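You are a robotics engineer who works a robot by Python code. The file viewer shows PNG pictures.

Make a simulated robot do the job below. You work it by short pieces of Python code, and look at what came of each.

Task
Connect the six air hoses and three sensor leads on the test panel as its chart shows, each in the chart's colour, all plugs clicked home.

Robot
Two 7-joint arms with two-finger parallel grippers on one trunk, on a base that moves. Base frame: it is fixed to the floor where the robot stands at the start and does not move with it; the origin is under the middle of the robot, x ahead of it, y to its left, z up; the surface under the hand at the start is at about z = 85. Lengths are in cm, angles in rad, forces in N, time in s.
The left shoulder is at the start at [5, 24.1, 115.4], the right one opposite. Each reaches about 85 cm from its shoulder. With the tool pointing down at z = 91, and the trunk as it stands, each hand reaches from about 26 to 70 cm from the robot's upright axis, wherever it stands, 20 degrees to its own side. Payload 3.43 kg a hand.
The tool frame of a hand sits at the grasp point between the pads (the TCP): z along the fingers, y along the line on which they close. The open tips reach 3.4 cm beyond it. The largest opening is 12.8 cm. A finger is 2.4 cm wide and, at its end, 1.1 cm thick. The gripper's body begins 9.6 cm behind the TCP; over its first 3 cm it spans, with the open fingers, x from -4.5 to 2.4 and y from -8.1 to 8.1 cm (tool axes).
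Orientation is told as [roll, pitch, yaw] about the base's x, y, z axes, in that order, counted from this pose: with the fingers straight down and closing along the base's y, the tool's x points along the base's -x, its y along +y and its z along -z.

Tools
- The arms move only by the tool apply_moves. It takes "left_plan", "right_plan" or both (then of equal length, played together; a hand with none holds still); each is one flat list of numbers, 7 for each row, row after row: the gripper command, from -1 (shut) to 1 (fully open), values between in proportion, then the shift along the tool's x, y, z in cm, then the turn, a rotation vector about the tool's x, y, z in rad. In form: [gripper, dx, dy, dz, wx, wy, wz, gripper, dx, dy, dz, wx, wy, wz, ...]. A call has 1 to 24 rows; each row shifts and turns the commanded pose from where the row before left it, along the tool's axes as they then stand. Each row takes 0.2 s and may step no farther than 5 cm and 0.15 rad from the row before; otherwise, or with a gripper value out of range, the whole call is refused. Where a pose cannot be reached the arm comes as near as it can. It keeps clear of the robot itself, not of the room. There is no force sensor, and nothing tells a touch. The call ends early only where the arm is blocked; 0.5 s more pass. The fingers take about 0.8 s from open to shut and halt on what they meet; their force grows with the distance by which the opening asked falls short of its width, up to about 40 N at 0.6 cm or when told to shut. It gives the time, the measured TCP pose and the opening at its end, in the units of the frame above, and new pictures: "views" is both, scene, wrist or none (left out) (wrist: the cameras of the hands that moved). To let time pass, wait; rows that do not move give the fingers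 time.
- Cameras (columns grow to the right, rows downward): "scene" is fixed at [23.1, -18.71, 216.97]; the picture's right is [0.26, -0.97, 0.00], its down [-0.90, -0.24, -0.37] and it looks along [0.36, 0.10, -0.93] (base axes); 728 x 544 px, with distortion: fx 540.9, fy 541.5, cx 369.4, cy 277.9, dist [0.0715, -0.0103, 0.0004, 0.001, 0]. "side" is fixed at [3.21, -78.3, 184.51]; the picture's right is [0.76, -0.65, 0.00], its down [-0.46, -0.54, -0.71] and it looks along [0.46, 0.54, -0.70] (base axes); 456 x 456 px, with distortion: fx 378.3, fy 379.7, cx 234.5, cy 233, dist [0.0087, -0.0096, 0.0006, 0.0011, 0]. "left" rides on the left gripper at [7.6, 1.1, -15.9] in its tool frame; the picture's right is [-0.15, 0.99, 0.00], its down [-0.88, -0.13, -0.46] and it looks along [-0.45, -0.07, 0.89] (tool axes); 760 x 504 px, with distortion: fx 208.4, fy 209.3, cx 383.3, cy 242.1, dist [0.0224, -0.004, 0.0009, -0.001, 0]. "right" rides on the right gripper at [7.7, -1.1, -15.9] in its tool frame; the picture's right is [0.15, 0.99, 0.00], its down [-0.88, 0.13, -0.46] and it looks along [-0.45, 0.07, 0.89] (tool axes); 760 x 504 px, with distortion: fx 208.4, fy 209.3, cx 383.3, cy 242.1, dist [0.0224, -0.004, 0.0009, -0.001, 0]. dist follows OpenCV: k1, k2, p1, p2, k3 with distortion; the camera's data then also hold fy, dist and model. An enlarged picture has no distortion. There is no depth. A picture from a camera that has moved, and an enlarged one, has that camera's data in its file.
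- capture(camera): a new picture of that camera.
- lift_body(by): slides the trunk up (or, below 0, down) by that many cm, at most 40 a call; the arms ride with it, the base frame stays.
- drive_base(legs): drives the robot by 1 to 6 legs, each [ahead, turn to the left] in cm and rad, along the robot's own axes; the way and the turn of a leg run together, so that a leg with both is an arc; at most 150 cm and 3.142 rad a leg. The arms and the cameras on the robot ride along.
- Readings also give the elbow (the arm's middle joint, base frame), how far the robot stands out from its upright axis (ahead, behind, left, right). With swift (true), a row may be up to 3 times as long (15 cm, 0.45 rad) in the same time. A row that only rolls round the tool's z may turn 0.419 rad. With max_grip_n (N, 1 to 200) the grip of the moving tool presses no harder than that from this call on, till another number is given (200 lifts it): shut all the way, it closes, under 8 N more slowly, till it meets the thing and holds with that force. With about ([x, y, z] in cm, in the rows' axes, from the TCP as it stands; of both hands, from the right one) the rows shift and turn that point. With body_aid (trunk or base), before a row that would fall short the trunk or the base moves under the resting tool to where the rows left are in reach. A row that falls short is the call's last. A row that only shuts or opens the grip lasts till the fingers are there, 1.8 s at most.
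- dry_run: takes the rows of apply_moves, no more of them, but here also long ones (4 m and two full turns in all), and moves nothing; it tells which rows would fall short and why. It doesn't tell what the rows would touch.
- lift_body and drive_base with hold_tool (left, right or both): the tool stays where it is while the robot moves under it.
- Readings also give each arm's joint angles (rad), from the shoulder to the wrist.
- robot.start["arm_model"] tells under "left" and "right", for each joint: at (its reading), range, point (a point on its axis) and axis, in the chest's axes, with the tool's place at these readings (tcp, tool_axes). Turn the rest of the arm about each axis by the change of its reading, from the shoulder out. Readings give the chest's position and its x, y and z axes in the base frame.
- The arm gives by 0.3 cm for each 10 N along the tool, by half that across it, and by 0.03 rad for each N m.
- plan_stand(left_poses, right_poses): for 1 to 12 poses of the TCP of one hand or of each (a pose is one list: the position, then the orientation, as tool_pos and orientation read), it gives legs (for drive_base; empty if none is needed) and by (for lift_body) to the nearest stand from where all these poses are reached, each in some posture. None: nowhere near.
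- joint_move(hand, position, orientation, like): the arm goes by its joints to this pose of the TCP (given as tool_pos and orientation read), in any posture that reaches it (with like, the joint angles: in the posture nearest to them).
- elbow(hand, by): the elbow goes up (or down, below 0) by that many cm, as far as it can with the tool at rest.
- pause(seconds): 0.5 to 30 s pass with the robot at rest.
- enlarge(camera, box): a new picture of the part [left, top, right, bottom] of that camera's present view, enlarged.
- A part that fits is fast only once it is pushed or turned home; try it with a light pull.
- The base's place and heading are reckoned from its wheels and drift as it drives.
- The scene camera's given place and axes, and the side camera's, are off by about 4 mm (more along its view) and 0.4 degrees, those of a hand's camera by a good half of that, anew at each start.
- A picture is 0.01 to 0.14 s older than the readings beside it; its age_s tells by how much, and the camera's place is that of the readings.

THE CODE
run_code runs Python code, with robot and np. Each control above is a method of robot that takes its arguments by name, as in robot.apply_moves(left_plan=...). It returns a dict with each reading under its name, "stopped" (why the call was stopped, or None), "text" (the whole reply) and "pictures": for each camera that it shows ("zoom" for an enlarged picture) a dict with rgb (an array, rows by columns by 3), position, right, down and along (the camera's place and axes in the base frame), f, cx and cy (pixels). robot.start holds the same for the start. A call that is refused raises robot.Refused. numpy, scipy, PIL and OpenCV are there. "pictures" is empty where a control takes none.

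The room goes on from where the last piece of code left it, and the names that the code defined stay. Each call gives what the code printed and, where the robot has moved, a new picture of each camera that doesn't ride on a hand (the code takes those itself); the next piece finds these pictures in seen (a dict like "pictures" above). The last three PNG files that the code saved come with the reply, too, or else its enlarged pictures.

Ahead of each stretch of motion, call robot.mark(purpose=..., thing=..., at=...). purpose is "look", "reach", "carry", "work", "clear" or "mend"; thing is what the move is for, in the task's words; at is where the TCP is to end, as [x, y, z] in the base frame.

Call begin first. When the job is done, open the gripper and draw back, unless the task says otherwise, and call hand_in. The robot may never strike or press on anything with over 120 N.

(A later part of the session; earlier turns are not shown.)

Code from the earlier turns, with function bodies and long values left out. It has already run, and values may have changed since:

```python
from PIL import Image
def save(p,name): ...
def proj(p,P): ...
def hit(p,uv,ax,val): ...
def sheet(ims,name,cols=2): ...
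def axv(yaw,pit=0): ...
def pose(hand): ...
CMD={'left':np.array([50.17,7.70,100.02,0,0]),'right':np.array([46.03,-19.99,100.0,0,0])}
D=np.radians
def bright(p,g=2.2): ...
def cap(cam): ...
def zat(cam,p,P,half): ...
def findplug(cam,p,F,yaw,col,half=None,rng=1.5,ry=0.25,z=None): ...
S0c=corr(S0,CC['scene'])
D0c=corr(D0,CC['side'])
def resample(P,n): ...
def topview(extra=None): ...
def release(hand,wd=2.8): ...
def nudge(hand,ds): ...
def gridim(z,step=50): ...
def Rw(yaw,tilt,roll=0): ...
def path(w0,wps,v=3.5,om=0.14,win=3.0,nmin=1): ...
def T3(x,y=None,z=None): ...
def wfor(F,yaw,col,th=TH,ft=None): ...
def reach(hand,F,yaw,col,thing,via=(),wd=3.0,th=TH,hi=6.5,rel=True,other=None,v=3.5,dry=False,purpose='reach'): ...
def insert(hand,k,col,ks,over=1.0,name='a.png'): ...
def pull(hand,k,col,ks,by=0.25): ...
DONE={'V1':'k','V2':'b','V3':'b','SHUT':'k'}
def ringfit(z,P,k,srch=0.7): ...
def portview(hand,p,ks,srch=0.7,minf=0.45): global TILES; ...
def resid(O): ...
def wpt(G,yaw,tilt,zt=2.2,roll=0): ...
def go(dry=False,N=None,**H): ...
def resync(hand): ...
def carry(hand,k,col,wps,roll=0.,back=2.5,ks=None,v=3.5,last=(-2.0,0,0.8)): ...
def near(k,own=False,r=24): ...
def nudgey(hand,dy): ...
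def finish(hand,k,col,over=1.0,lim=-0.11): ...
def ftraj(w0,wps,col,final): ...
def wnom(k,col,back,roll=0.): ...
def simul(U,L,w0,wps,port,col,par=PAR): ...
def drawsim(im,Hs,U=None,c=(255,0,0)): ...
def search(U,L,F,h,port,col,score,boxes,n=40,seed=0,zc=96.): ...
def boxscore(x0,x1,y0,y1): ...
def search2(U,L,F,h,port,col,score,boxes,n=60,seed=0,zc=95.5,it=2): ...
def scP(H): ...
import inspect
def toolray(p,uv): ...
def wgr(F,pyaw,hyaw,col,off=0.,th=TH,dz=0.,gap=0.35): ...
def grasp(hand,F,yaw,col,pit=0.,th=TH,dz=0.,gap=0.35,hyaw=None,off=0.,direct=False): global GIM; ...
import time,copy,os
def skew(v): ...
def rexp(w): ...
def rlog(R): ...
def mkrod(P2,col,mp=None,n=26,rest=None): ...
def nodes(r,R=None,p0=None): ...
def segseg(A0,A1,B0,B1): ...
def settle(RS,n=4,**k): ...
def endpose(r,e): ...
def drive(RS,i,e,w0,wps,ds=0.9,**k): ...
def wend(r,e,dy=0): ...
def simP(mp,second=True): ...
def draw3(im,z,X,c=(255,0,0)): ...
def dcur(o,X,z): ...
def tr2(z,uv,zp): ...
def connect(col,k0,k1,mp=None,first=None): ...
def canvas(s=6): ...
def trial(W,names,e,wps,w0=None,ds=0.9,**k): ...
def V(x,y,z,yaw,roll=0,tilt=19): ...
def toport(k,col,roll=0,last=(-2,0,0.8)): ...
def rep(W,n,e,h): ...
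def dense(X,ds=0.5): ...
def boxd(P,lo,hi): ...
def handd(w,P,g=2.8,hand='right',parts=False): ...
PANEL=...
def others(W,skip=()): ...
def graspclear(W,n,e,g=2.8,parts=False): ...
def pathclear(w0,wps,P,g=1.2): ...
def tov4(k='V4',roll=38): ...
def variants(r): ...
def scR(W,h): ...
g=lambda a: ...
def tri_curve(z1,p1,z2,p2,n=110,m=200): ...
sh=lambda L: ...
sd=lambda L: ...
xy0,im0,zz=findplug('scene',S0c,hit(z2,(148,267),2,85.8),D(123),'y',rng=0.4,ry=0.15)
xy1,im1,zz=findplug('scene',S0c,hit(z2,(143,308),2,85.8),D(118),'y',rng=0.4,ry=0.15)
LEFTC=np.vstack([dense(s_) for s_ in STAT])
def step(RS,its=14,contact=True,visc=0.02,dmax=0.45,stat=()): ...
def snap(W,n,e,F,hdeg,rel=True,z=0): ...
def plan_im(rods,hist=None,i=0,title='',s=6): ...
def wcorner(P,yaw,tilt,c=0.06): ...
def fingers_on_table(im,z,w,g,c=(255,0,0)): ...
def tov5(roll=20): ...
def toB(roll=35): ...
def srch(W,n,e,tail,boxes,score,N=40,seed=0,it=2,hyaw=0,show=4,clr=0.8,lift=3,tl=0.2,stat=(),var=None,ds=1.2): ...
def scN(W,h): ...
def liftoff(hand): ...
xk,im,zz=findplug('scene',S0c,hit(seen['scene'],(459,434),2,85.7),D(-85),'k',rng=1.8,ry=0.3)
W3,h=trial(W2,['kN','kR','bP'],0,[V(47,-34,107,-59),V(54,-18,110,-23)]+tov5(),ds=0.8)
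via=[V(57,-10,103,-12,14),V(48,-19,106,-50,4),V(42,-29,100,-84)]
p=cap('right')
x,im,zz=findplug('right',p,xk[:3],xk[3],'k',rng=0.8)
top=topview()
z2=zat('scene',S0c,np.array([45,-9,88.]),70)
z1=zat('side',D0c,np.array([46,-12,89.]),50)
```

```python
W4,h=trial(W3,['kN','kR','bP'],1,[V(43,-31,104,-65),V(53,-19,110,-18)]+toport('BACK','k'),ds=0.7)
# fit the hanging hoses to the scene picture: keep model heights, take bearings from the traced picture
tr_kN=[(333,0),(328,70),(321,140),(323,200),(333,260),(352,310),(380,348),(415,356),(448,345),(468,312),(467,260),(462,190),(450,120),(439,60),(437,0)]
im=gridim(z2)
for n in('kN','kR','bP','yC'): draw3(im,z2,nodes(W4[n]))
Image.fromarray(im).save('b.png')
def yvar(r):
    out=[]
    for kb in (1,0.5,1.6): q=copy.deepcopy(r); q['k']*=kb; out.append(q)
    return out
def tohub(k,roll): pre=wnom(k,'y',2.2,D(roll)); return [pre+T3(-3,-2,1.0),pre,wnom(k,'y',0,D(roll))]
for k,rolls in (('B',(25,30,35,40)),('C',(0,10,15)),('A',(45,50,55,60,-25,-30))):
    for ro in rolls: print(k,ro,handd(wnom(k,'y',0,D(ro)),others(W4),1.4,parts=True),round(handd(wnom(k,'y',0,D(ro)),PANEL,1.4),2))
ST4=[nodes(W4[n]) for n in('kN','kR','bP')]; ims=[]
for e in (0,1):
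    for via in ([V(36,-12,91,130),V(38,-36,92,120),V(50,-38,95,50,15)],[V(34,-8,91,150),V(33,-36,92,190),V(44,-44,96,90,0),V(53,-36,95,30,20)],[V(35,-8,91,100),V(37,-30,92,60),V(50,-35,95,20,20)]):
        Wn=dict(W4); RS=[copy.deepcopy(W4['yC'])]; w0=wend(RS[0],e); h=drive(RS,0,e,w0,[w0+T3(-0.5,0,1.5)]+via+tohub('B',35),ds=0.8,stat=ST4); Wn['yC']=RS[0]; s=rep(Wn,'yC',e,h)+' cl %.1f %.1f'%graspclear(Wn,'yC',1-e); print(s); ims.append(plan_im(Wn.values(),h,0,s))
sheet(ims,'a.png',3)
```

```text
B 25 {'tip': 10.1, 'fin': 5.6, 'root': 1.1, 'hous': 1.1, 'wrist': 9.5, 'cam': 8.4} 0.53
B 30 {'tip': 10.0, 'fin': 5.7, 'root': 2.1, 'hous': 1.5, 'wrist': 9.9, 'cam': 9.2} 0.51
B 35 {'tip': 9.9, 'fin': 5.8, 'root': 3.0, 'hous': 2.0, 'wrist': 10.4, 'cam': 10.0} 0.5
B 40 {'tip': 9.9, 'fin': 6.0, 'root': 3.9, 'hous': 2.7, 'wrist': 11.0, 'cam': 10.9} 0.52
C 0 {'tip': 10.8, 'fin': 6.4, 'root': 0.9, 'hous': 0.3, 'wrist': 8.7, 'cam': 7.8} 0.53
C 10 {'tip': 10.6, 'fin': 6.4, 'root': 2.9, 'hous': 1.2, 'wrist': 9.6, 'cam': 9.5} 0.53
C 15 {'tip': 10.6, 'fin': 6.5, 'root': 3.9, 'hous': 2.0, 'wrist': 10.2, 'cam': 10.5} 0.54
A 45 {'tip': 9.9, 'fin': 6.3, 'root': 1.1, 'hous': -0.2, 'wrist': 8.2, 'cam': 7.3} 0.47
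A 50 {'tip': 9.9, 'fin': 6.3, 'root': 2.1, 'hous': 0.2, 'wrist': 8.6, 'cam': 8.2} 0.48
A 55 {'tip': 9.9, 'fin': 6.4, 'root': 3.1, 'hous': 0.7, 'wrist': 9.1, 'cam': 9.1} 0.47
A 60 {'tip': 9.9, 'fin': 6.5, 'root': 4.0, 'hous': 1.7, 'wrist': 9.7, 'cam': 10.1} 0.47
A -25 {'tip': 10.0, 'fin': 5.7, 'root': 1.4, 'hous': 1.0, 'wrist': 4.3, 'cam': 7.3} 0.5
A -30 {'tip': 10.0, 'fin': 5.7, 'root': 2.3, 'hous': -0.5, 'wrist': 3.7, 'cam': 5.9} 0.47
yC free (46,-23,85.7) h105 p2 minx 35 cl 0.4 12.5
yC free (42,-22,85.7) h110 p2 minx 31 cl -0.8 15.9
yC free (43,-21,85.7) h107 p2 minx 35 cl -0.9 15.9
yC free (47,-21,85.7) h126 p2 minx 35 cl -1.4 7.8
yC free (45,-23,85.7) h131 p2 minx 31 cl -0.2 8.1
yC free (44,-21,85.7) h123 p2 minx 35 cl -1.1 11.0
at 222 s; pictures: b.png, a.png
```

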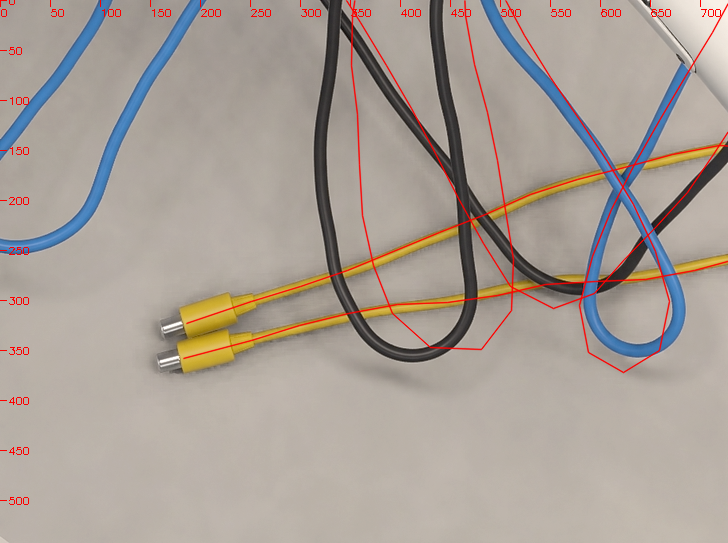

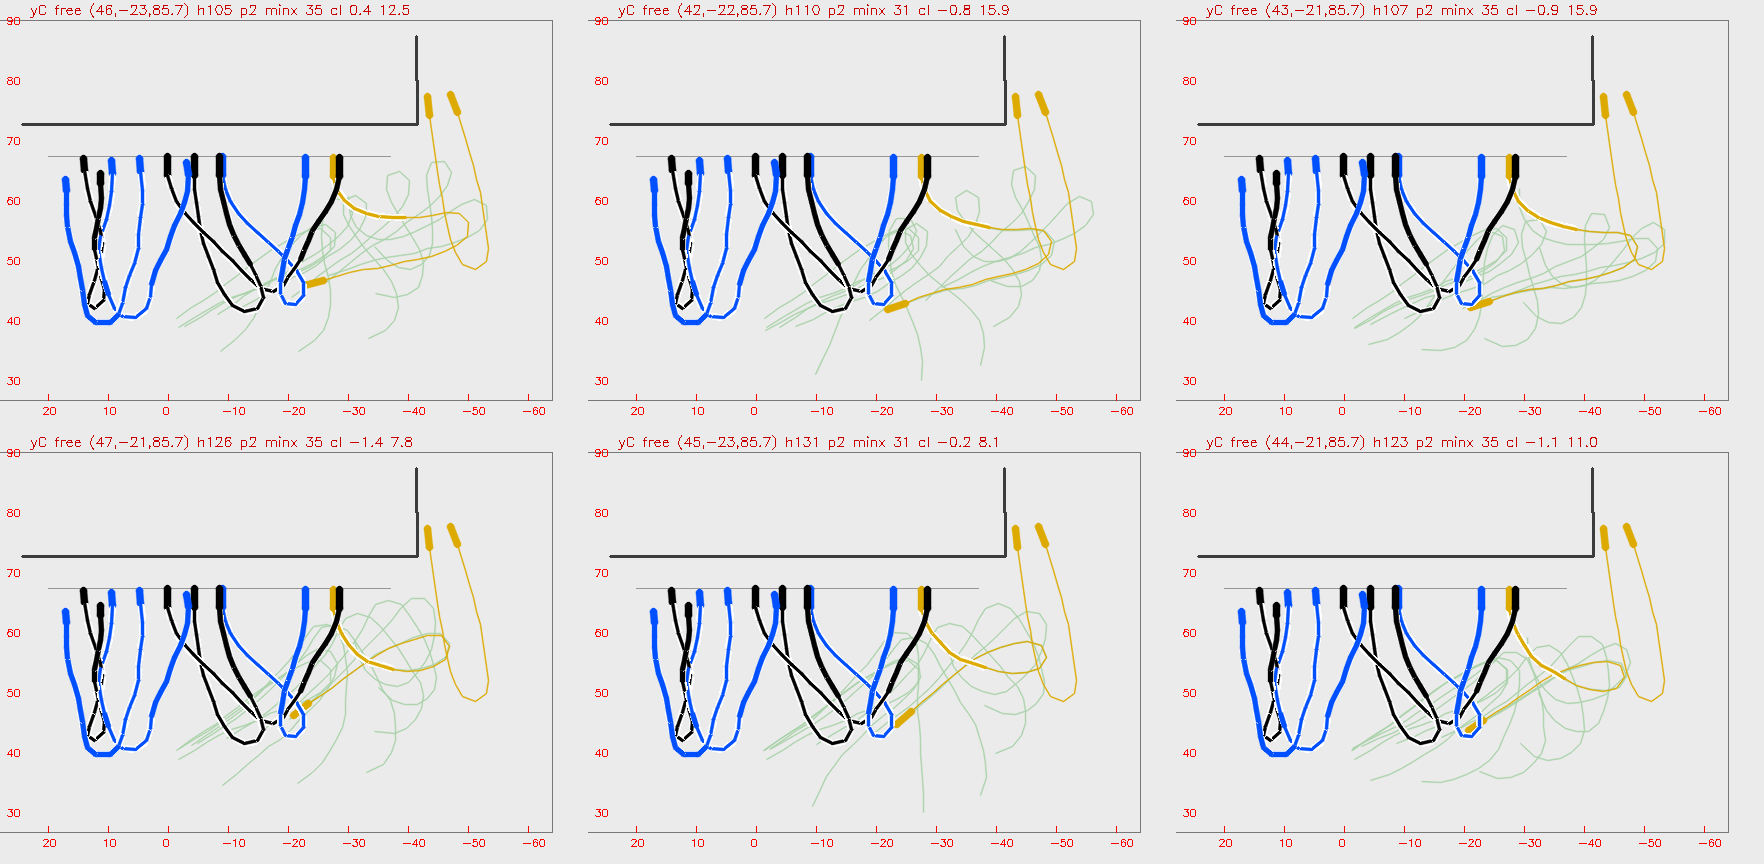

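```python
for n_,dy in (('kN',1.6),):
    pass
def srch2(W,n,e,tail,boxes,score,N=40,seed=0,it=2,hyaw=0,show=3,clr=0.8,lift=(0,0,3),tl=0.2,stat=(),kbs=(0.55,1.5),ds=1.3,X0=()):
    rng=np.random.default_rng(seed); B=np.array(boxes,float); lo=B[:,0::2]; hi=B[:,1::2]; w0=wend(W[n],e,hyaw); P=np.vstack([others(W,[n]),PANEL]); P=P[P[:,2]>86.5]; out=[]
    def ev(X):
        wps=[w0+T3(*lift)]+[V(*x) for x in X]+tail; c=pathclear(wps[0],wps[1:-2],P); ln=len(path(w0,wps,3.5,0.148,2))
        if c<clr-0.8: return 80-c,X,None
        R_=[]
        for kb in kbs:
            Wn=dict(W); RS=[copy.deepcopy(W[n])]; RS[0]['k']*=kb; h=drive(RS,0,e,w0,wps,ds=ds,contact=True,stat=stat); Wn[n]=RS[0]; R_.append((score(Wn,h),Wn,h))
            if out and R_[0][0]>min(o[0] for o in out)+12: break
        return np.mean([r[0] for r in R_])+tl*ln+3*max(clr-c,0),X,R_
    for X in X0: out.append(ev(np.array(X,float)))
    for i in range(N): out.append(ev(rng.uniform(lo,hi)))
    for j in range(it):
        out.sort(key=lambda o:o[0])
        for s,X,_ in out[:2]:
            for _ in range(6): out.append(ev(np.clip(X+rng.normal(0,0.13,X.shape)*(hi-lo),lo,hi)))
    out.sort(key=lambda o:o[0]); ims=[]
    for s,X,R_ in out[:show]:
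        if R_ is None: continue
        print(round(s,1),np.round(X).astype(int).tolist(),[rep(r[1],n,e,r[2])[8:]+' cl %.1f %.1f'%graspclear(r[1],n,1-e) for r in R_]); ims.append(plan_im(list(R_[0][1].values())+[r[1][n] for r in R_[1:]],R_[0][2],0,str(np.round(X).astype(int).tolist())))
    return out[:show],ims
def mksc(n,e,avoid=None):
    def sc_(W,h):
        F,a,p=endpose(W[n],1-e); A=np.vstack([q[0] for q in h]); s=3*max(3-min(graspclear(W,n,1-e)),0)+1.5*max(31-A[:,0].min(),0)+1.5*max(-60-A[:,1].min(),0)+max(33-F[0],0)+(10 if -160<a<-90 else 0)
        if avoid is not None:
            A=A[A[:,2]<86.4]; d=np.linalg.norm(A[:,None,:2]-avoid[None,::4,:2],axis=2).min(1); s+=0.04*(d<1.5).sum()
        return s
    return sc_
t0=time.time(); AV=dense(nodes(W4['yR']))
o0,ims0=srch2(W4,'yC',0,tohub('B',30),[[31,38,-16,-2,90,94,80,160],[31,46,-52,-28,91,108,20,190],[42,58,-50,-32,93,108,-20,90]],mksc('yC',0,AV),N=45,lift=(-0.5,0,1.5),stat=ST4); print(time.time()-t0); sheet(ims0,'a.png',3)
```

```text
7.8 [[34, -3, 92, 113], [40, -31, 108, 50], [53, -45, 102, 67]] ['(39,-3,85.7) h110 p2 minx 33 cl 3.2 19.8', '(36,-14,85.7) h114 p2 minx 33 cl 2.0 22.0']
8.3 [[32, -2, 91, 103], [35, -28, 107, 62], [55, -42, 98, 36]] ['(38,-0,85.7) h111 p3 minx 32 cl 3.6 20.3', '(36,-13,85.7) h112 p2 minx 32 cl 1.3 22.3']
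9.0 [[33, -2, 91, 114], [37, -30, 106, 80], [57, -41, 102, 36]] ['(38,-2,85.7) h111 p2 minx 33 cl 4.0 19.8', '(38,-15,85.7) h111 p2 minx 33 cl 0.7 20.6']
151.64223217964172
at 222 s; pictures: a.png
```

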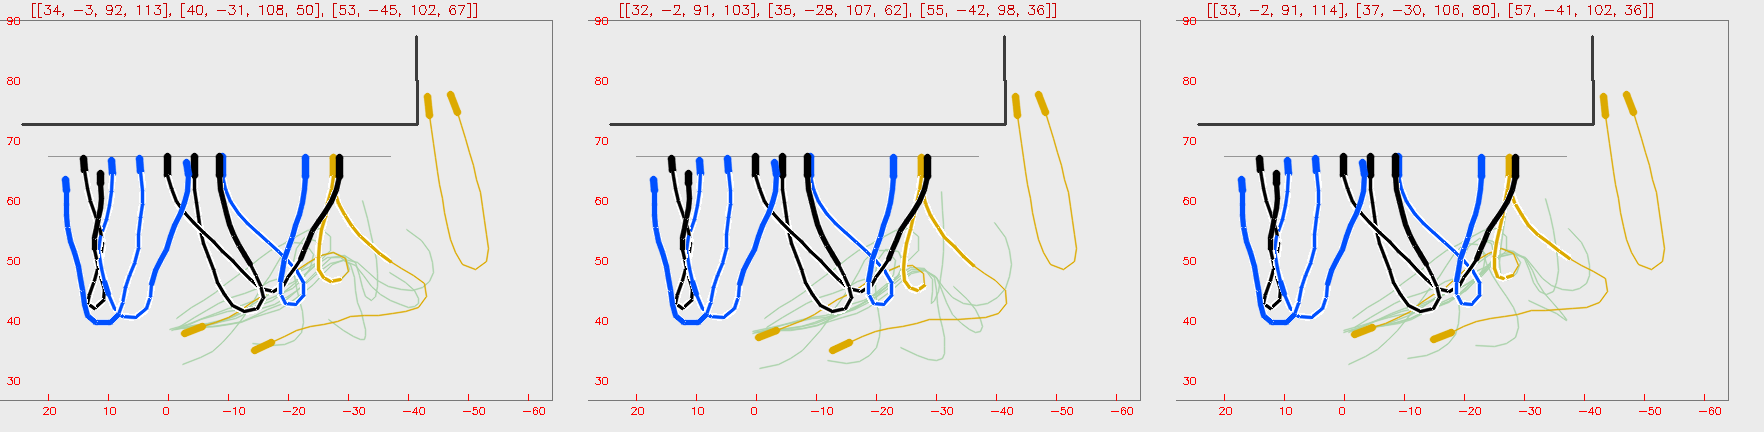

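```python
t0=time.time()
o1_,ims1=srch2(W4,'yC',1,tohub('B',30),[[31,38,-16,-2,90,94,80,160],[31,46,-52,-28,91,108,20,190],[42,58,-50,-32,93,108,-20,90]],mksc('yC',1,AV),N=45,lift=(-0.5,0,1.5),stat=ST4); print(time.time()-t0); sheet(ims1,'a.png',3)
```

```text
17.8 [[36, -12, 91, 101], [34, -32, 94, 29], [48, -32, 100, 51]] ['(43,-7,85.7) h109 p2 minx 33 cl -1.1 15.4', '(42,-17,85.7) h121 p2 minx 31 cl -1.2 13.9']
18.1 [[36, -13, 91, 114], [36, -31, 91, 42], [46, -35, 98, 68]] ['(44,-10,85.7) h114 p2 minx 35 cl -0.6 13.3', '(46,-16,85.7) h109 p2 minx 34 cl -1.5 12.0']
18.2 [[36, -12, 92, 104], [35, -28, 96, 22], [49, -32, 97, 43]] ['(43,-7,85.7) h108 p2 minx 34 cl -1.1 15.5', '(42,-16,85.7) h121 p2 minx 31 cl -1.3 14.2']
197.08554553985596
at 222 s; pictures: a.png
```

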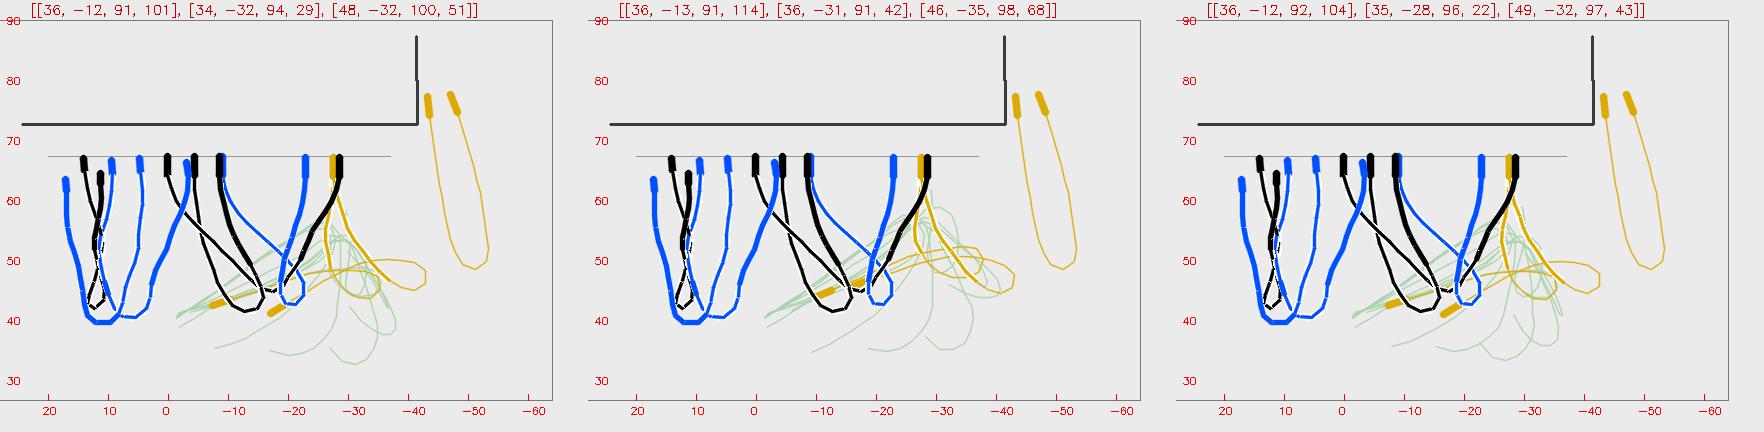

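```python
def pullto(X,z,uvs,maxd=60):
    Q,_=resample(np.array(uvs,float),400); q=proj(z,X); Y=X.copy(); d=np.linalg.norm(q[:,None]-Q[None],axis=2); j=d.argmin(1); ok=(d.min(1)<maxd)&(q[:,1]>0)
    for i in np.nonzero(ok)[0]: Y[i]=hit(z,Q[j[i]],2,X[i,2])
    return Y
XkN=nodes(W4['kN']).copy(); XkN[:,1]+=1.7*np.clip((66-XkN[:,0])/20,0,1); XkN=pullto(XkN,z2,tr_kN); print(np.round(XkN[5:16],1).tolist())
OBS=np.vstack([LEFTC,dense(XkN),dense(nodes(W4['kR'])),dense(nodes(W4['bP']))])
xy0,im0,zz=findplug('scene',S0c,xy0[:3],xy0[3],'y',rng=0.3,ry=0.1); xy1,im1,zz=findplug('scene',S0c,xy1[:3],xy1[3],'y',rng=0.3,ry=0.1)
ay=axv(xy0[3]); ly=axv(xy0[3]+np.pi/2)
for uv,zc in [((260,297),85.7),((280,291),85.6),((300,285),85.5),((320,278),85.4),((260,338),85.7),((280,333),85.6),((300,328),85.5),((320,323),85.4)]:
    q=hit(z2,uv,2,zc)-xy0[:3]; print(uv,round(q@ay,2),round(q@ly,2))
for st in (5.6,6.2):
    for ti in (0,6):
        for g in (1.2,5.0):
            w=wcorner(xy0[:3]-st*ay-0.2*ly,xy0[3]-D(2),D(ti),0.08); print(st,ti,g,handd(w,OBS,g,parts=True))
print(handd(wfor(xy0[:3],xy0[3],'y'),OBS,2.7,parts=True))
```

```text
[[55.7, -4.4, 90.9], [53.5, -4.8, 90.8], [51.3, -5.2, 90.8], [49.1, -5.7, 90.8], [46.9, -6.4, 90.8], [44.8, -7.4, 90.7], [43.0, -8.7, 90.6], [41.5, -10.9, 90.5], [42.4, -13.5, 90.8], [44.5, -13.9, 91.5], [46.3, -13.2, 92.5]]
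scene plug [41.03 -1.19 85.8 ] 122.5 res 0.15
scene plug [39.49 -1.51 85.8 ] 119.4 res 0.12
(260, 297) -3.69 -0.08
(280, 291) -4.64 -0.09
(300, 285) -5.6 -0.1
(320, 278) -6.58 -0.15
(260, 338) -3.17 1.72
(280, 333) -4.11 1.76
(300, 328) -5.05 1.8
(320, 323) -5.99 1.84
5.6 0 1.2 {'tip': 4.1, 'fin': 1.7, 'root': 1.8, 'hous': 2.9, 'wrist': 7.1, 'cam': 6.9}
5.6 0 5.0 {'tip': 4.1, 'fin': 1.9, 'root': 1.9, 'hous': 2.9, 'wrist': 7.1, 'cam': 6.9}
5.6 6 1.2 {'tip': 4.0, 'fin': 1.1, 'root': 1.2, 'hous': 3.2, 'wrist': 6.7, 'cam': 6.2}
5.6 6 5.0 {'tip': 4.0, 'fin': 1.3, 'root': 1.4, 'hous': 3.2, 'wrist': 6.7, 'cam': 6.2}
6.2 0 1.2 {'tip': 3.8, 'fin': 1.1, 'root': 1.3, 'hous': 2.9, 'wrist': 7.1, 'cam': 6.9}
6.2 0 5.0 {'tip': 3.8, 'fin': 1.3, 'root': 1.4, 'hous': 2.9, 'wrist': 7.1, 'cam': 6.9}
6.2 6 1.2 {'tip': 3.8, 'fin': 0.5, 'root': 0.9, 'hous': 3.2, 'wrist': 6.6, 'cam': 6.3}
6.2 6 5.0 {'tip': 3.8, 'fin': 0.7, 'root': 0.9, 'hous': 3.2, 'wrist': 6.6, 'cam': 6.3}
{'tip': 5.6, 'fin': 2.7, 'root': 2.5, 'hous': 3.5, 'wrist': 5.4, 'cam': 4.4}
at 222 s; pictures: 1330_zoom.png, 1331_zoom.png
```

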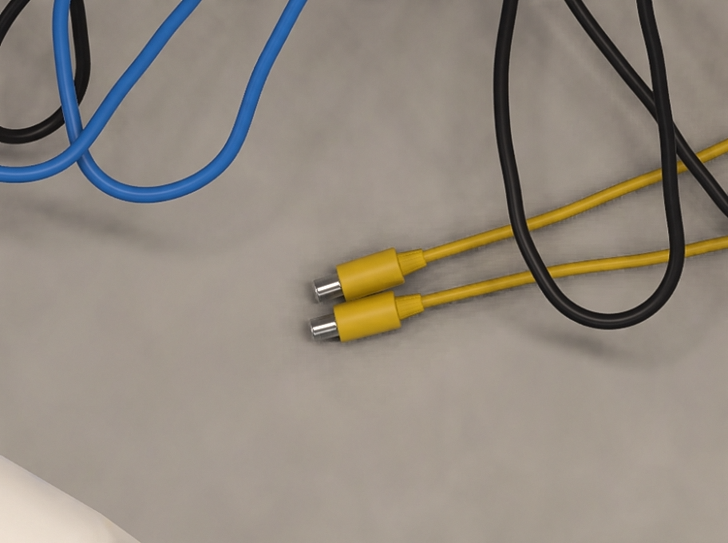

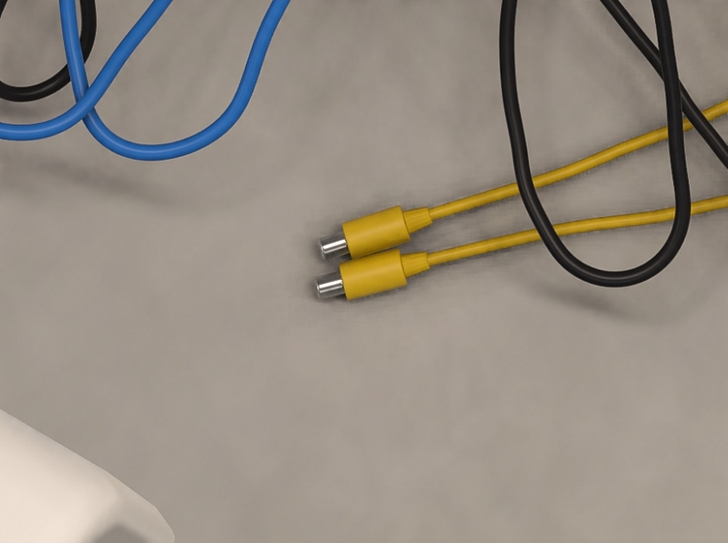

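```python
OPEN_=2.8; wh=wcorner(xy0[:3]-5.9*ay+(0.3-OPEN_/2)*ly,xy0[3]-D(1),D(6),0.08)
spec=dict(wps=[liftoff('right'),V(53,-6,110,45,0,15),V(45.5,-4,103,100,0,9),wh+T3(0.6*ay+[0,0,7]),(wh+T3(0.2*ay+[0,0,2.6]),2)],g=OPEN_,v=3.5,om=0.148,win=2.5)
PP=go(dry=True,right=spec)['right']; P_=np.vstack([OBS,PANEL]); cl=[round(float(handd(w,P_,OPEN_)),1) for w in PP]; print(cl)
assert min(cl)>0.5
release('right',2.8)
robot.mark(purpose='reach',thing='yellow sensor lead plug (for HUB B)',at=wfor(xy0[:3],xy0[3],'y')[:3].tolist()); go(right=spec)
p=cap('right'); x,im,zz=findplug('right',p,xy0[:3],xy0[3],'y',rng=0.4,ry=0.1)
z_=zat('right',p,xy0[:3]-4*ay,50); im=gridim(z_); fingers_on_table(im,z_,wh,OPEN_); Image.fromarray(im).save('a.png'); save(p,'b.png')
```

```text
rows 21 every row is in reach
[0.8, 1.5, 2.6, 3.5, 3.8, 4.3, 5.1, 5.9, 6.2, 6.0, 5.9, 5.6, 5.3, 5.1, 4.8, 4.5, 3.7, 2.1, 1.6, 1.4, 1.3]
right cmd [ 65.24  -8.57 107.12] [-0.23 18.94  0.  ] err [-0.14  0.25 -0.05] [-0.008, -0.006, -0.003] w 2.8 q [ 1.9   0.34 -1.62  1.35  1.57 -1.52  1.01] elb [39.98, -32.65, 124.68] t 222.7
right cmd [44.58 -4.7  91.29] [121.48   6.     0.  ] err [-0.21  0.06 -0.1 ] [-0.001, -0.001, 0.002] w 2.8 q [ 1.57  0.47 -1.59  1.93  1.63 -1.47 -0.67] elb [40.28, -36.22, 115.09] t 227.2
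right plug [40.94 -1.04 85.8 ] 123.0 res 0.27
at 227 s; pictures: scene, side, a.png, b.png
```

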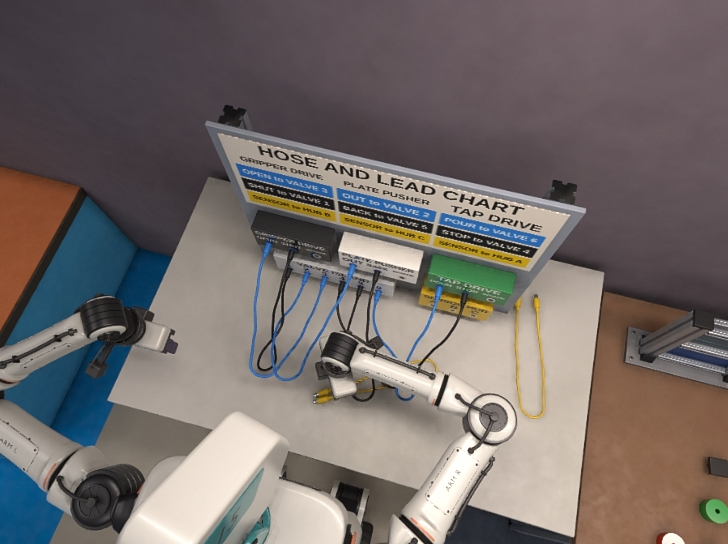

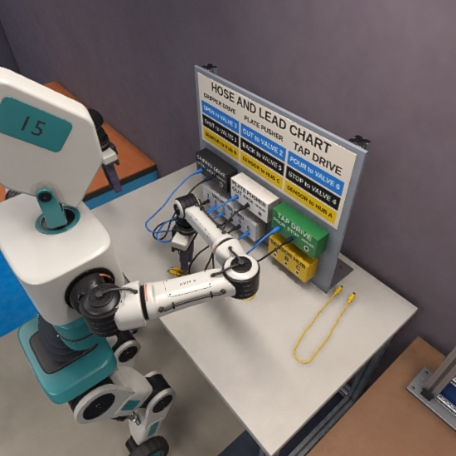

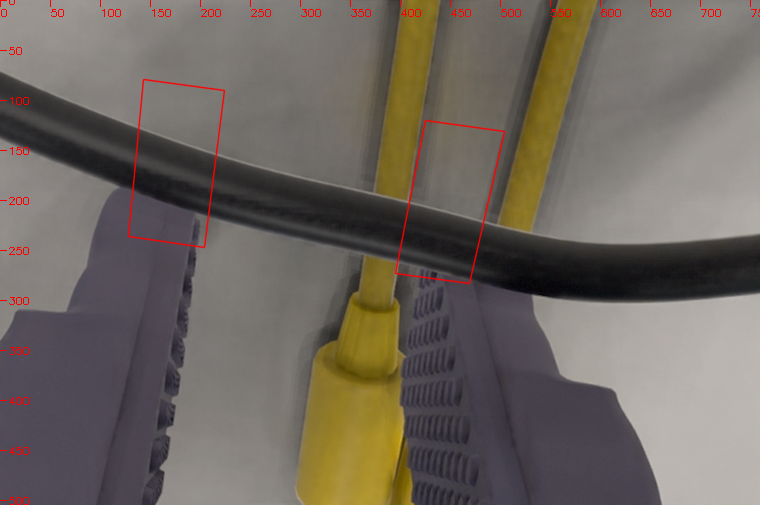

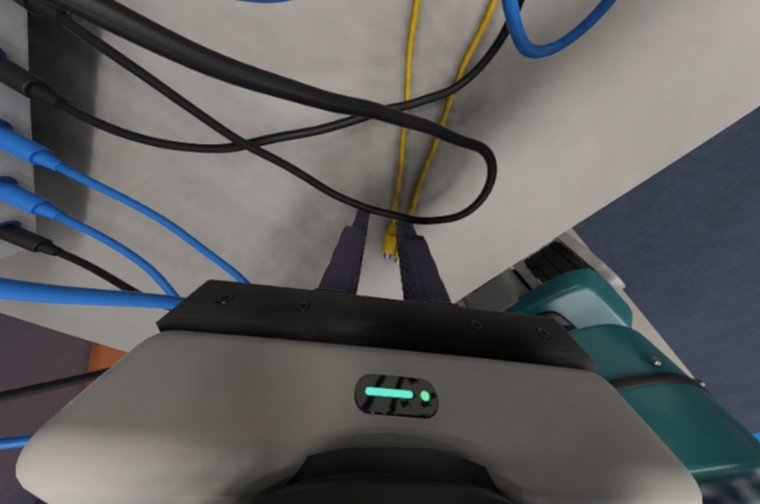

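```python
wa=wh+T3(0.03*ly+[0,0,0.04]); w1=wa+T3(2.0*ly+0.2*ay); w2=wa+T3(1.15*ly+0.7*ay); w2[4]=D(11); w2[2]+=0.02
go(right=dict(wps=[(wa,1.5),(wa+T3(0.15*ly),0.25),(w1,1.3),(w2,1.0)],v=1.5,win=1.0))
p=cap('right'); x,im,zz=findplug('right',p,xy0[:3],xy0[3],'y',rng=0.7,ry=0.15); Image.fromarray(im).save('a.png'); save(p,'b.png')
```

```text
right cmd [43.32 -4.91 88.75] [121.48  11.     0.  ] err [ 0.    0.08 -0.06] [-0.001, 0.002, 0.002] w 2.8 q [ 1.49  0.53 -1.59  1.96  1.61 -1.4  -0.7 ] elb [39.7, -38.14, 112.87] t 228.8
right plug [40.81 -1.13 85.8 ] 124.0 res 0.35
at 229 s; pictures: scene, side, a.png, b.png
```

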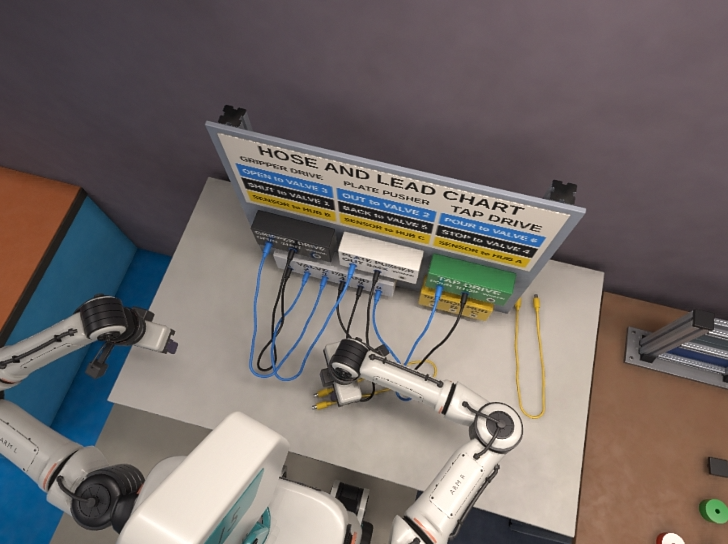

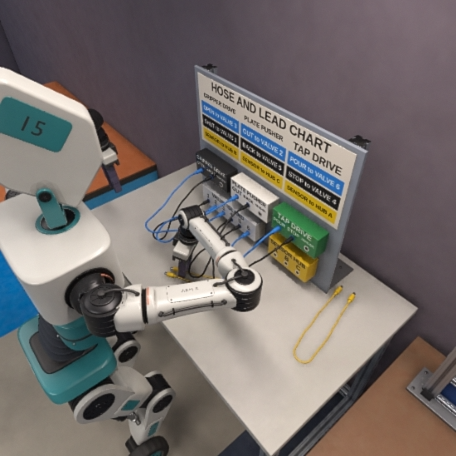

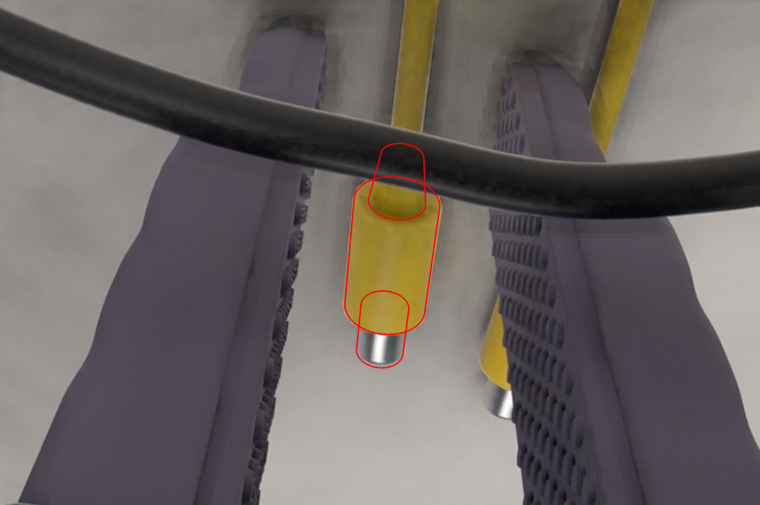

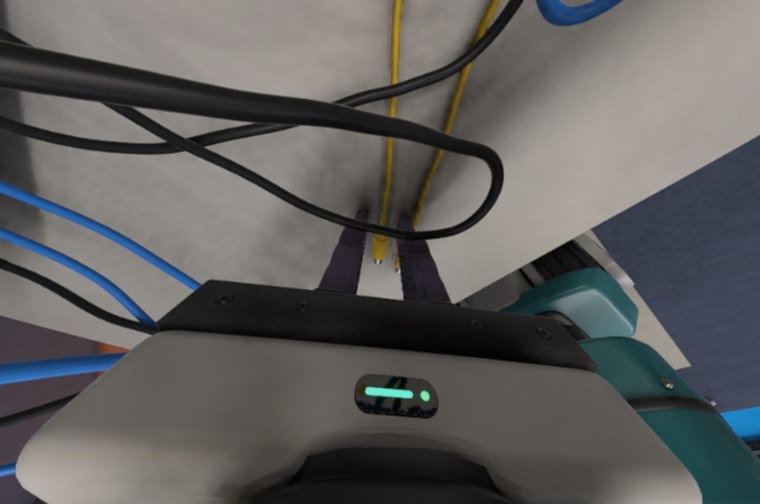

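```python
xt=x.copy(); at_=axv(xt[3]); lt_=axv(xt[3]+np.pi/2)
xs0,im0,zz0=findplug('scene',S0c,xt[:3],xt[3],'y',rng=0.4,ry=0.1)
xs1,im1,zz1=findplug('scene',S0c,xy1[:3]+1.6*ly,D(130),'y',rng=1.0,ry=0.2)
for s in (0,2.1,3.0): q=xs1[:3]-s*axv(xs1[3])-xs0[:3]; print(s,round(q@at_,2),round(q@lt_,2))
for uv in [(637,5),(620,70),(605,125)]: q=hit(zz,uv,2,85.45)-xt[:3]; print('cable',round(q@at_,2),round(q@lt_,2))
c_=pose('right')[0]+Rw(*CMD['right'][3:])@[1.2,0,3.4]-xt[:3]; print('corner',c_@at_,c_@lt_)
sheet([im0,im1],'a.png',2)
```

```text
scene plug [40.96 -1.16 85.8 ] 122.9 res 0.47
scene plug [38.21 -1.67 85.8 ] 118.3 res 0.2
0 1.12 2.57
2.1 -0.97 2.78
3.0 -1.87 2.86
cable -6.23 3.29
cable -5.08 3.27
cable -4.04 3.23
corner -4.9936970343982345 0.009370105574817262
at 229 s; pictures: a.png
```

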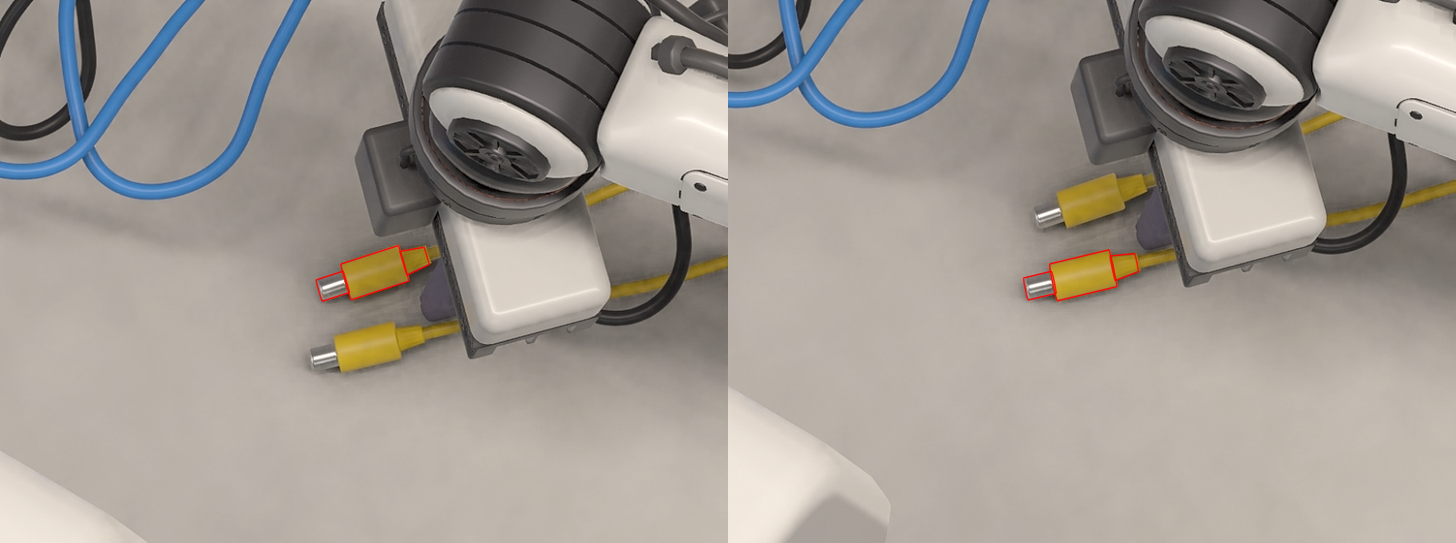

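```python
Ft_=xt[:3]*0.6+xs0[:3]*0.4; yt=0.7*xt[3]+0.3*xs0[3]
wg=wgr(Ft_,yt,yt,'y',off=-0.08); go(right=dict(wps=[wg],g=2.2,span=(0,0.1),v=0.7,win=1.5))
ims=grasp('right',Ft_,yt,'y',off=-0.08,direct=True); Image.fromarray(GIM).save('a.png')
```

```text
right cmd [42.38 -3.26 88.74] [123.66  19.     0.  ] err [-0.16  0.04 -0.05] [-0.002, -0.004, -0.003] w 2.2 q [ 1.43  0.55 -1.55  1.94  1.67 -1.33 -0.8 ] elb [39.07, -38.8, 111.29] t 230.1
at grasp [-0.38  0.36  0.  ] 2.9773656067151872 0.4010748085896709
in tool [-1.84  0.06  3.84] [-0.95  0.    0.32] nominal [-1.49  0.    3.62]
Traceback (most recent call last):
  File "code125", line 4, in <module>
    ims=grasp('right',Ft_,yt,'y',off=-0.08,direct=True); Image.fromarray(GIM).save('a.png')
  File "code82", line 14, in grasp
    Image.fromarray(GIM).save('a.png'); raise RuntimeError('plug not where expected')
                                        ^^^^^^^^^^^^^^^^^^^^^^^^^^^^^^^^^^^^^^^^^^^^^
RuntimeError: plug not where expected
at 230 s; pictures: scene, side, a.png
```

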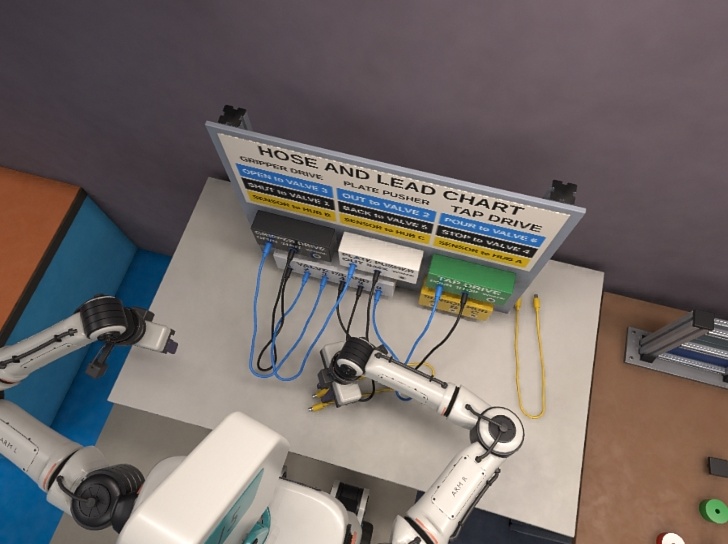

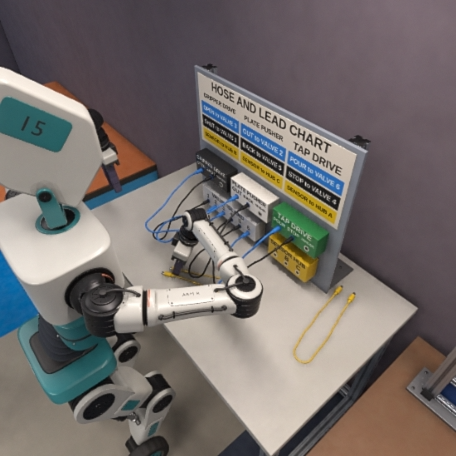

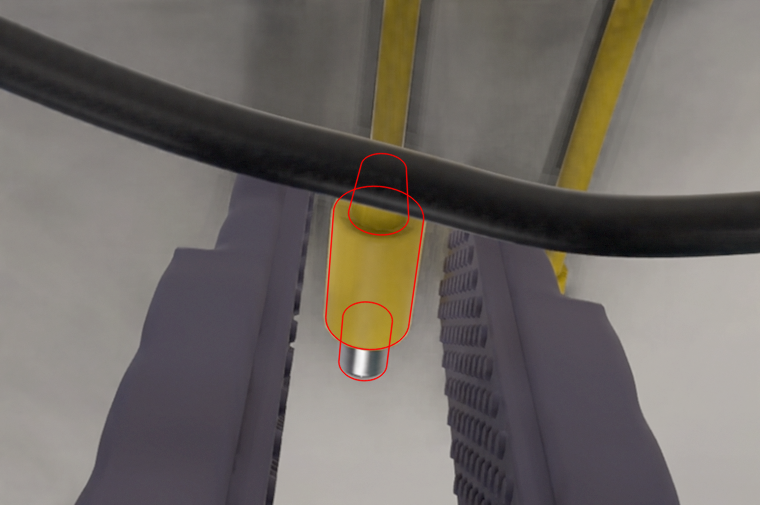

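```python
F0_=Ft_+[-0.35,0.33,0]
xs0,im0,zz0=findplug('scene',S0c,F0_,yt+0.05,'y',rng=0.4,ry=0.1)
xs1,im1,zz1=findplug('scene',S0c,xs1[:3]+1.0*at_,D(120),'y',rng=1.0,ry=0.2)
z1=zat('side',D0c,F0_-1.5*at_,20)
for s in (0,2.1,3.0): q=xs1[:3]-s*axv(xs1[3])-xs0[:3]; print(s,round(q@at_,2),round(q@lt_,2))
sheet([im1,bright(z1,1.3)],'a.png',2)
```

```text
scene plug [40.73 -0.88 85.8 ] 127.5 res 0.26
scene plug [37.56 -0.93 85.8 ] 122.7 res 0.3
0 1.73 2.66
2.1 -0.37 2.71
3.0 -1.27 2.73
at 230 s; pictures: a.png
```

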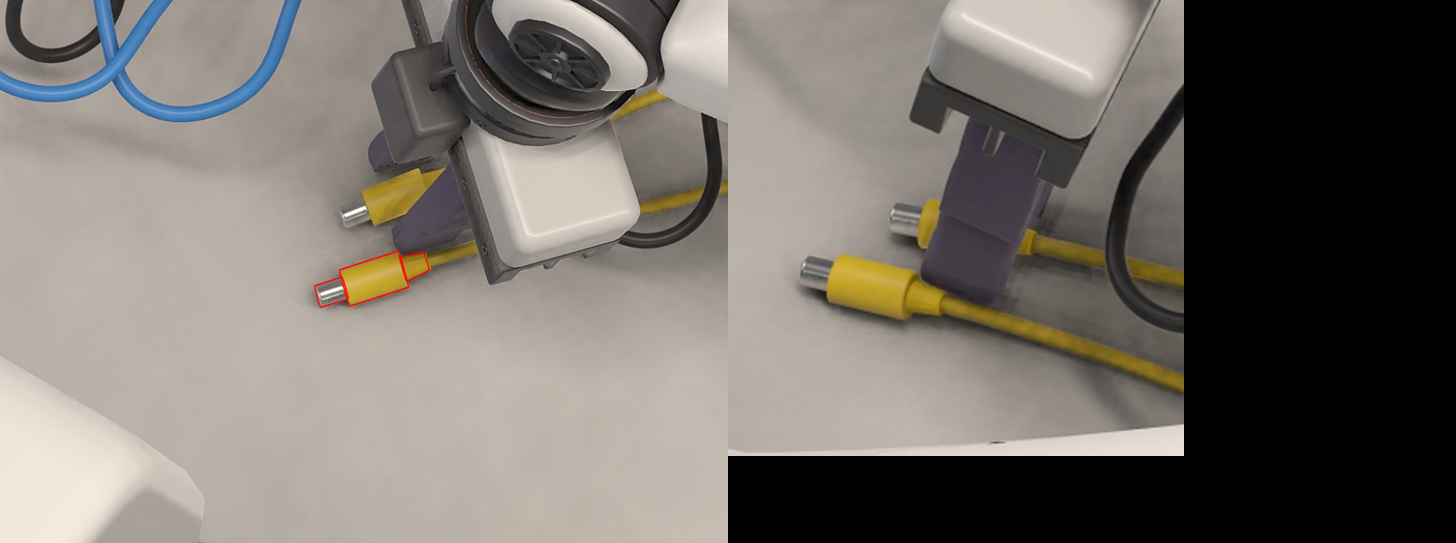

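```python
src=inspect.getsource(grasp).replace("direct=False):","direct=False,stay=False):").replace("if np.abs(d[:3]).max()>0.08 or abs(d[3])>0.02:","if not stay and (np.abs(d[:3]).max()>0.08 or abs(d[3])>0.02):"); exec(src)
ims=grasp('right',Ft_+[-0.33,0.33,0],yt+D(3),'y',hyaw=yt,stay=True)
W5=dict(W4); r=copy.deepcopy(W4['yC']); W5['yC']=r; snap(W5,'yC',1,xs1[:3],123,rel=False); snap(W5,'yC',0,xs0[:3],124); r['c']=[None,None]; settle([r],3); print(endpose(r,0),endpose(r,1))
W5['kN']=copy.deepcopy(W4['kN']); ST4=[XkN,nodes(W4['kR']),nodes(W4['bP'])]
pics=[]
for via in ([V(33.5,-3,92,112),V(38,-29,107,62),V(54,-43,101,45,10)],[V(33.5,-4,93,112),V(36,-30,104,75),V(52,-42,100,40,12)],[V(33.5,-5,94,110),V(36,-30,107,70),V(50,-38,103,25,15)]):
    rs=[]
    for kb in (0.5,1,1.6):
        Wn=dict(W5); RS=[copy.deepcopy(W5['yC'])]; RS[0]['k']*=kb; w0=wend(RS[0],0); wps=[w0+T3(-0.6,0.3,2)]+via+tohub('B',30); h=drive(RS,0,0,w0,wps,ds=0.8,stat=ST4); Wn['yC']=RS[0]; print(rep(Wn,'yC',0,h)+' cl %.1f %.1f'%graspclear(Wn,'yC',1)); rs.append(RS[0])
    print(pathclear(wps[0],wps[1:-2],OBS),len(path(w0,wps[:-1],3.5,0.148,2.2))); pics.append(plan_im(list(Wn.values())+rs,h,0,''))
sheet(pics,'a.png',3)
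```

```text
at grasp [-0.05  0.03  0.  ] -0.03193715139758165 0.4718513847460195
in tool [-1.84  0.06  3.84] [-0.95  0.    0.32] nominal [-1.49  0.    3.62]
held [-1.79  0.07  3.74]
right cmd [42.38 -3.26 88.74] [123.66  19.     0.  ] err [-0.15  0.08 -0.04] [-0.006, -0.005, 0.004] w 1.34 q [ 1.43  0.55 -1.55  1.94  1.68 -1.34 -0.81] elb [38.77, -38.56, 111.5] t 230.9
yC (array([37.56, -0.93, 85.8 ]), np.float64(123.00463524991312), np.float64(2.3925765579118052))
yC (array([40.61, -0.87, 85.7 ]), np.float64(127.17605327015885), np.float64(2.395520357718071))
(array([40.59, -0.83, 85.7 ]), np.float64(127.54285538040286), np.float64(2.392332973640456)) (array([37.58, -0.97, 85.7 ]), np.float64(123.213016667652), np.float64(2.363726332892261))
yC free (37,-2,85.7) h112 p2 minx 33 cl 4.4 20.6
yC free (37,-6,85.7) h121 p2 minx 33 cl 2.0 19.1
yC free (36,-15,85.7) h115 p2 minx 33 cl 2.1 21.8
3.5359791696705196 28
yC free (38,-2,85.7) h111 p2 minx 33 cl 4.1 20.4
yC free (37,-6,85.7) h121 p2 minx 33 cl 1.4 18.6
yC free (37,-17,85.7) h115 p2 minx 33 cl 0.5 20.6
3.5589711265356603 26
yC free (38,-2,85.7) h111 p2 minx 33 cl 4.3 20.4
yC free (37,-5,85.6) h118 p-1 minx 33 cl 2.7 19.7
yC free (36,-13,85.7) h112 p2 minx 33 cl 1.2 21.7
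3.577988852957187 25
at 231 s; pictures: scene, side, b.png, a.png
```

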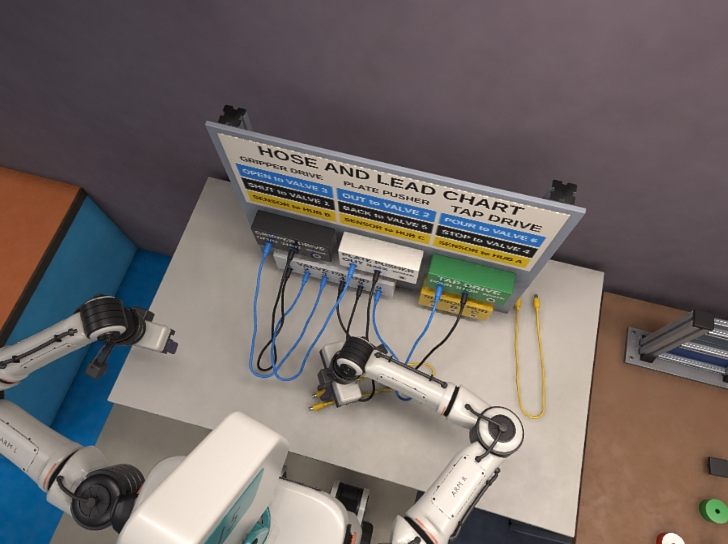

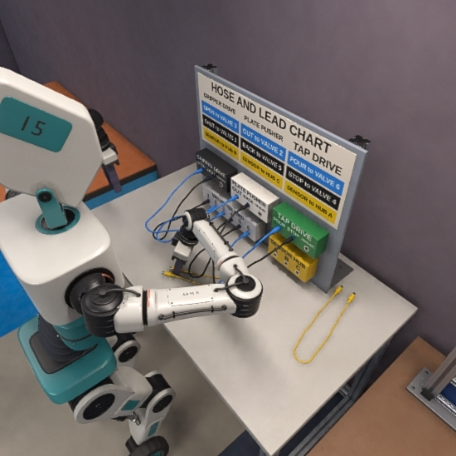

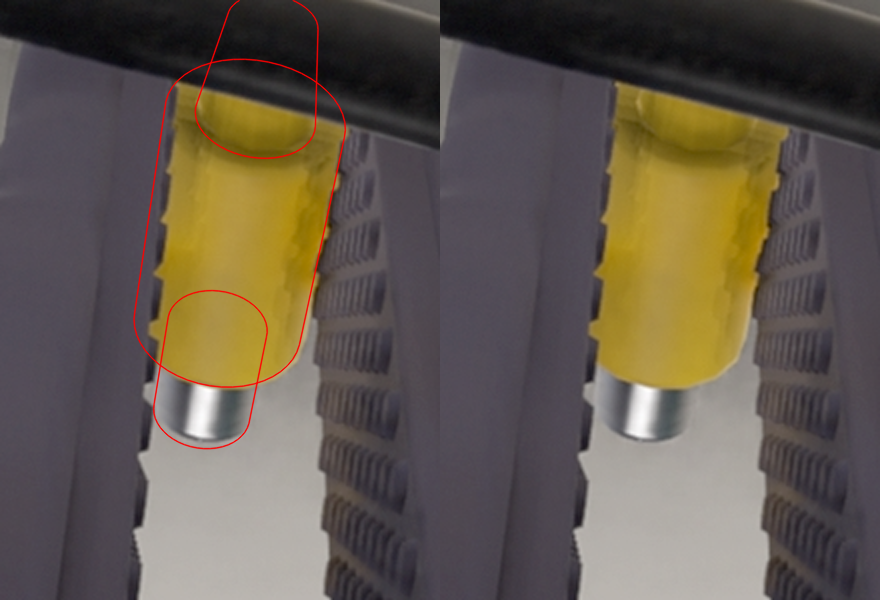

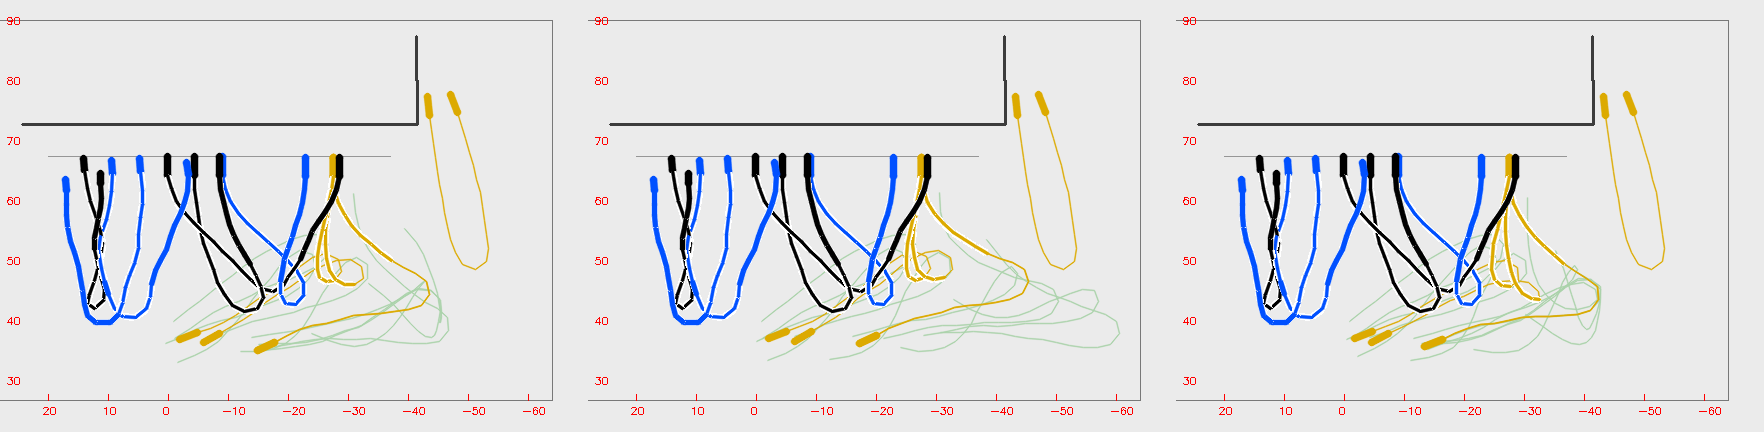

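```python
F=carry('right','B','y',[(CMD['right']+T3(-0.6,0.3,2),1.6),V(33.5,-4,93,111),V(36.5,-30,107,66),V(52,-40,102,35,12)],roll=D(30),last=(-3,-2,1.0))
```

```text
rows 28 every row is in reach
right cmd [ 62.77 -29.02  94.13] [-0.23 18.73 30.  ] err [-0.09  0.1   0.08] [-0.003, -0.002, 0.002] w 1.34 q [ 1.44  1.11 -1.45  1.56  1.85 -1.06  0.44] elb [27.1, -51.2, 113.46] t 237.5
used {'BACK': 0.67, 'PS': 0.72, 'B': 0.68, 'C': 1.0} c [0.07 0.07 0.07] [-0.01 -0.   -0.07]
plug-port (pnp) [-2.07  0.06  0.01] axis [ 1. -0.  0.] (stated) [-2.16 -0.02 -0.03]
{'BACK': [-0.02, 0.0], 'PS': [0.0, 0.02], 'B': [-0.02, -0.02], 'C': [0.01, 0.0]}
at 238 s; pictures: scene, side, a.png, c.png
```

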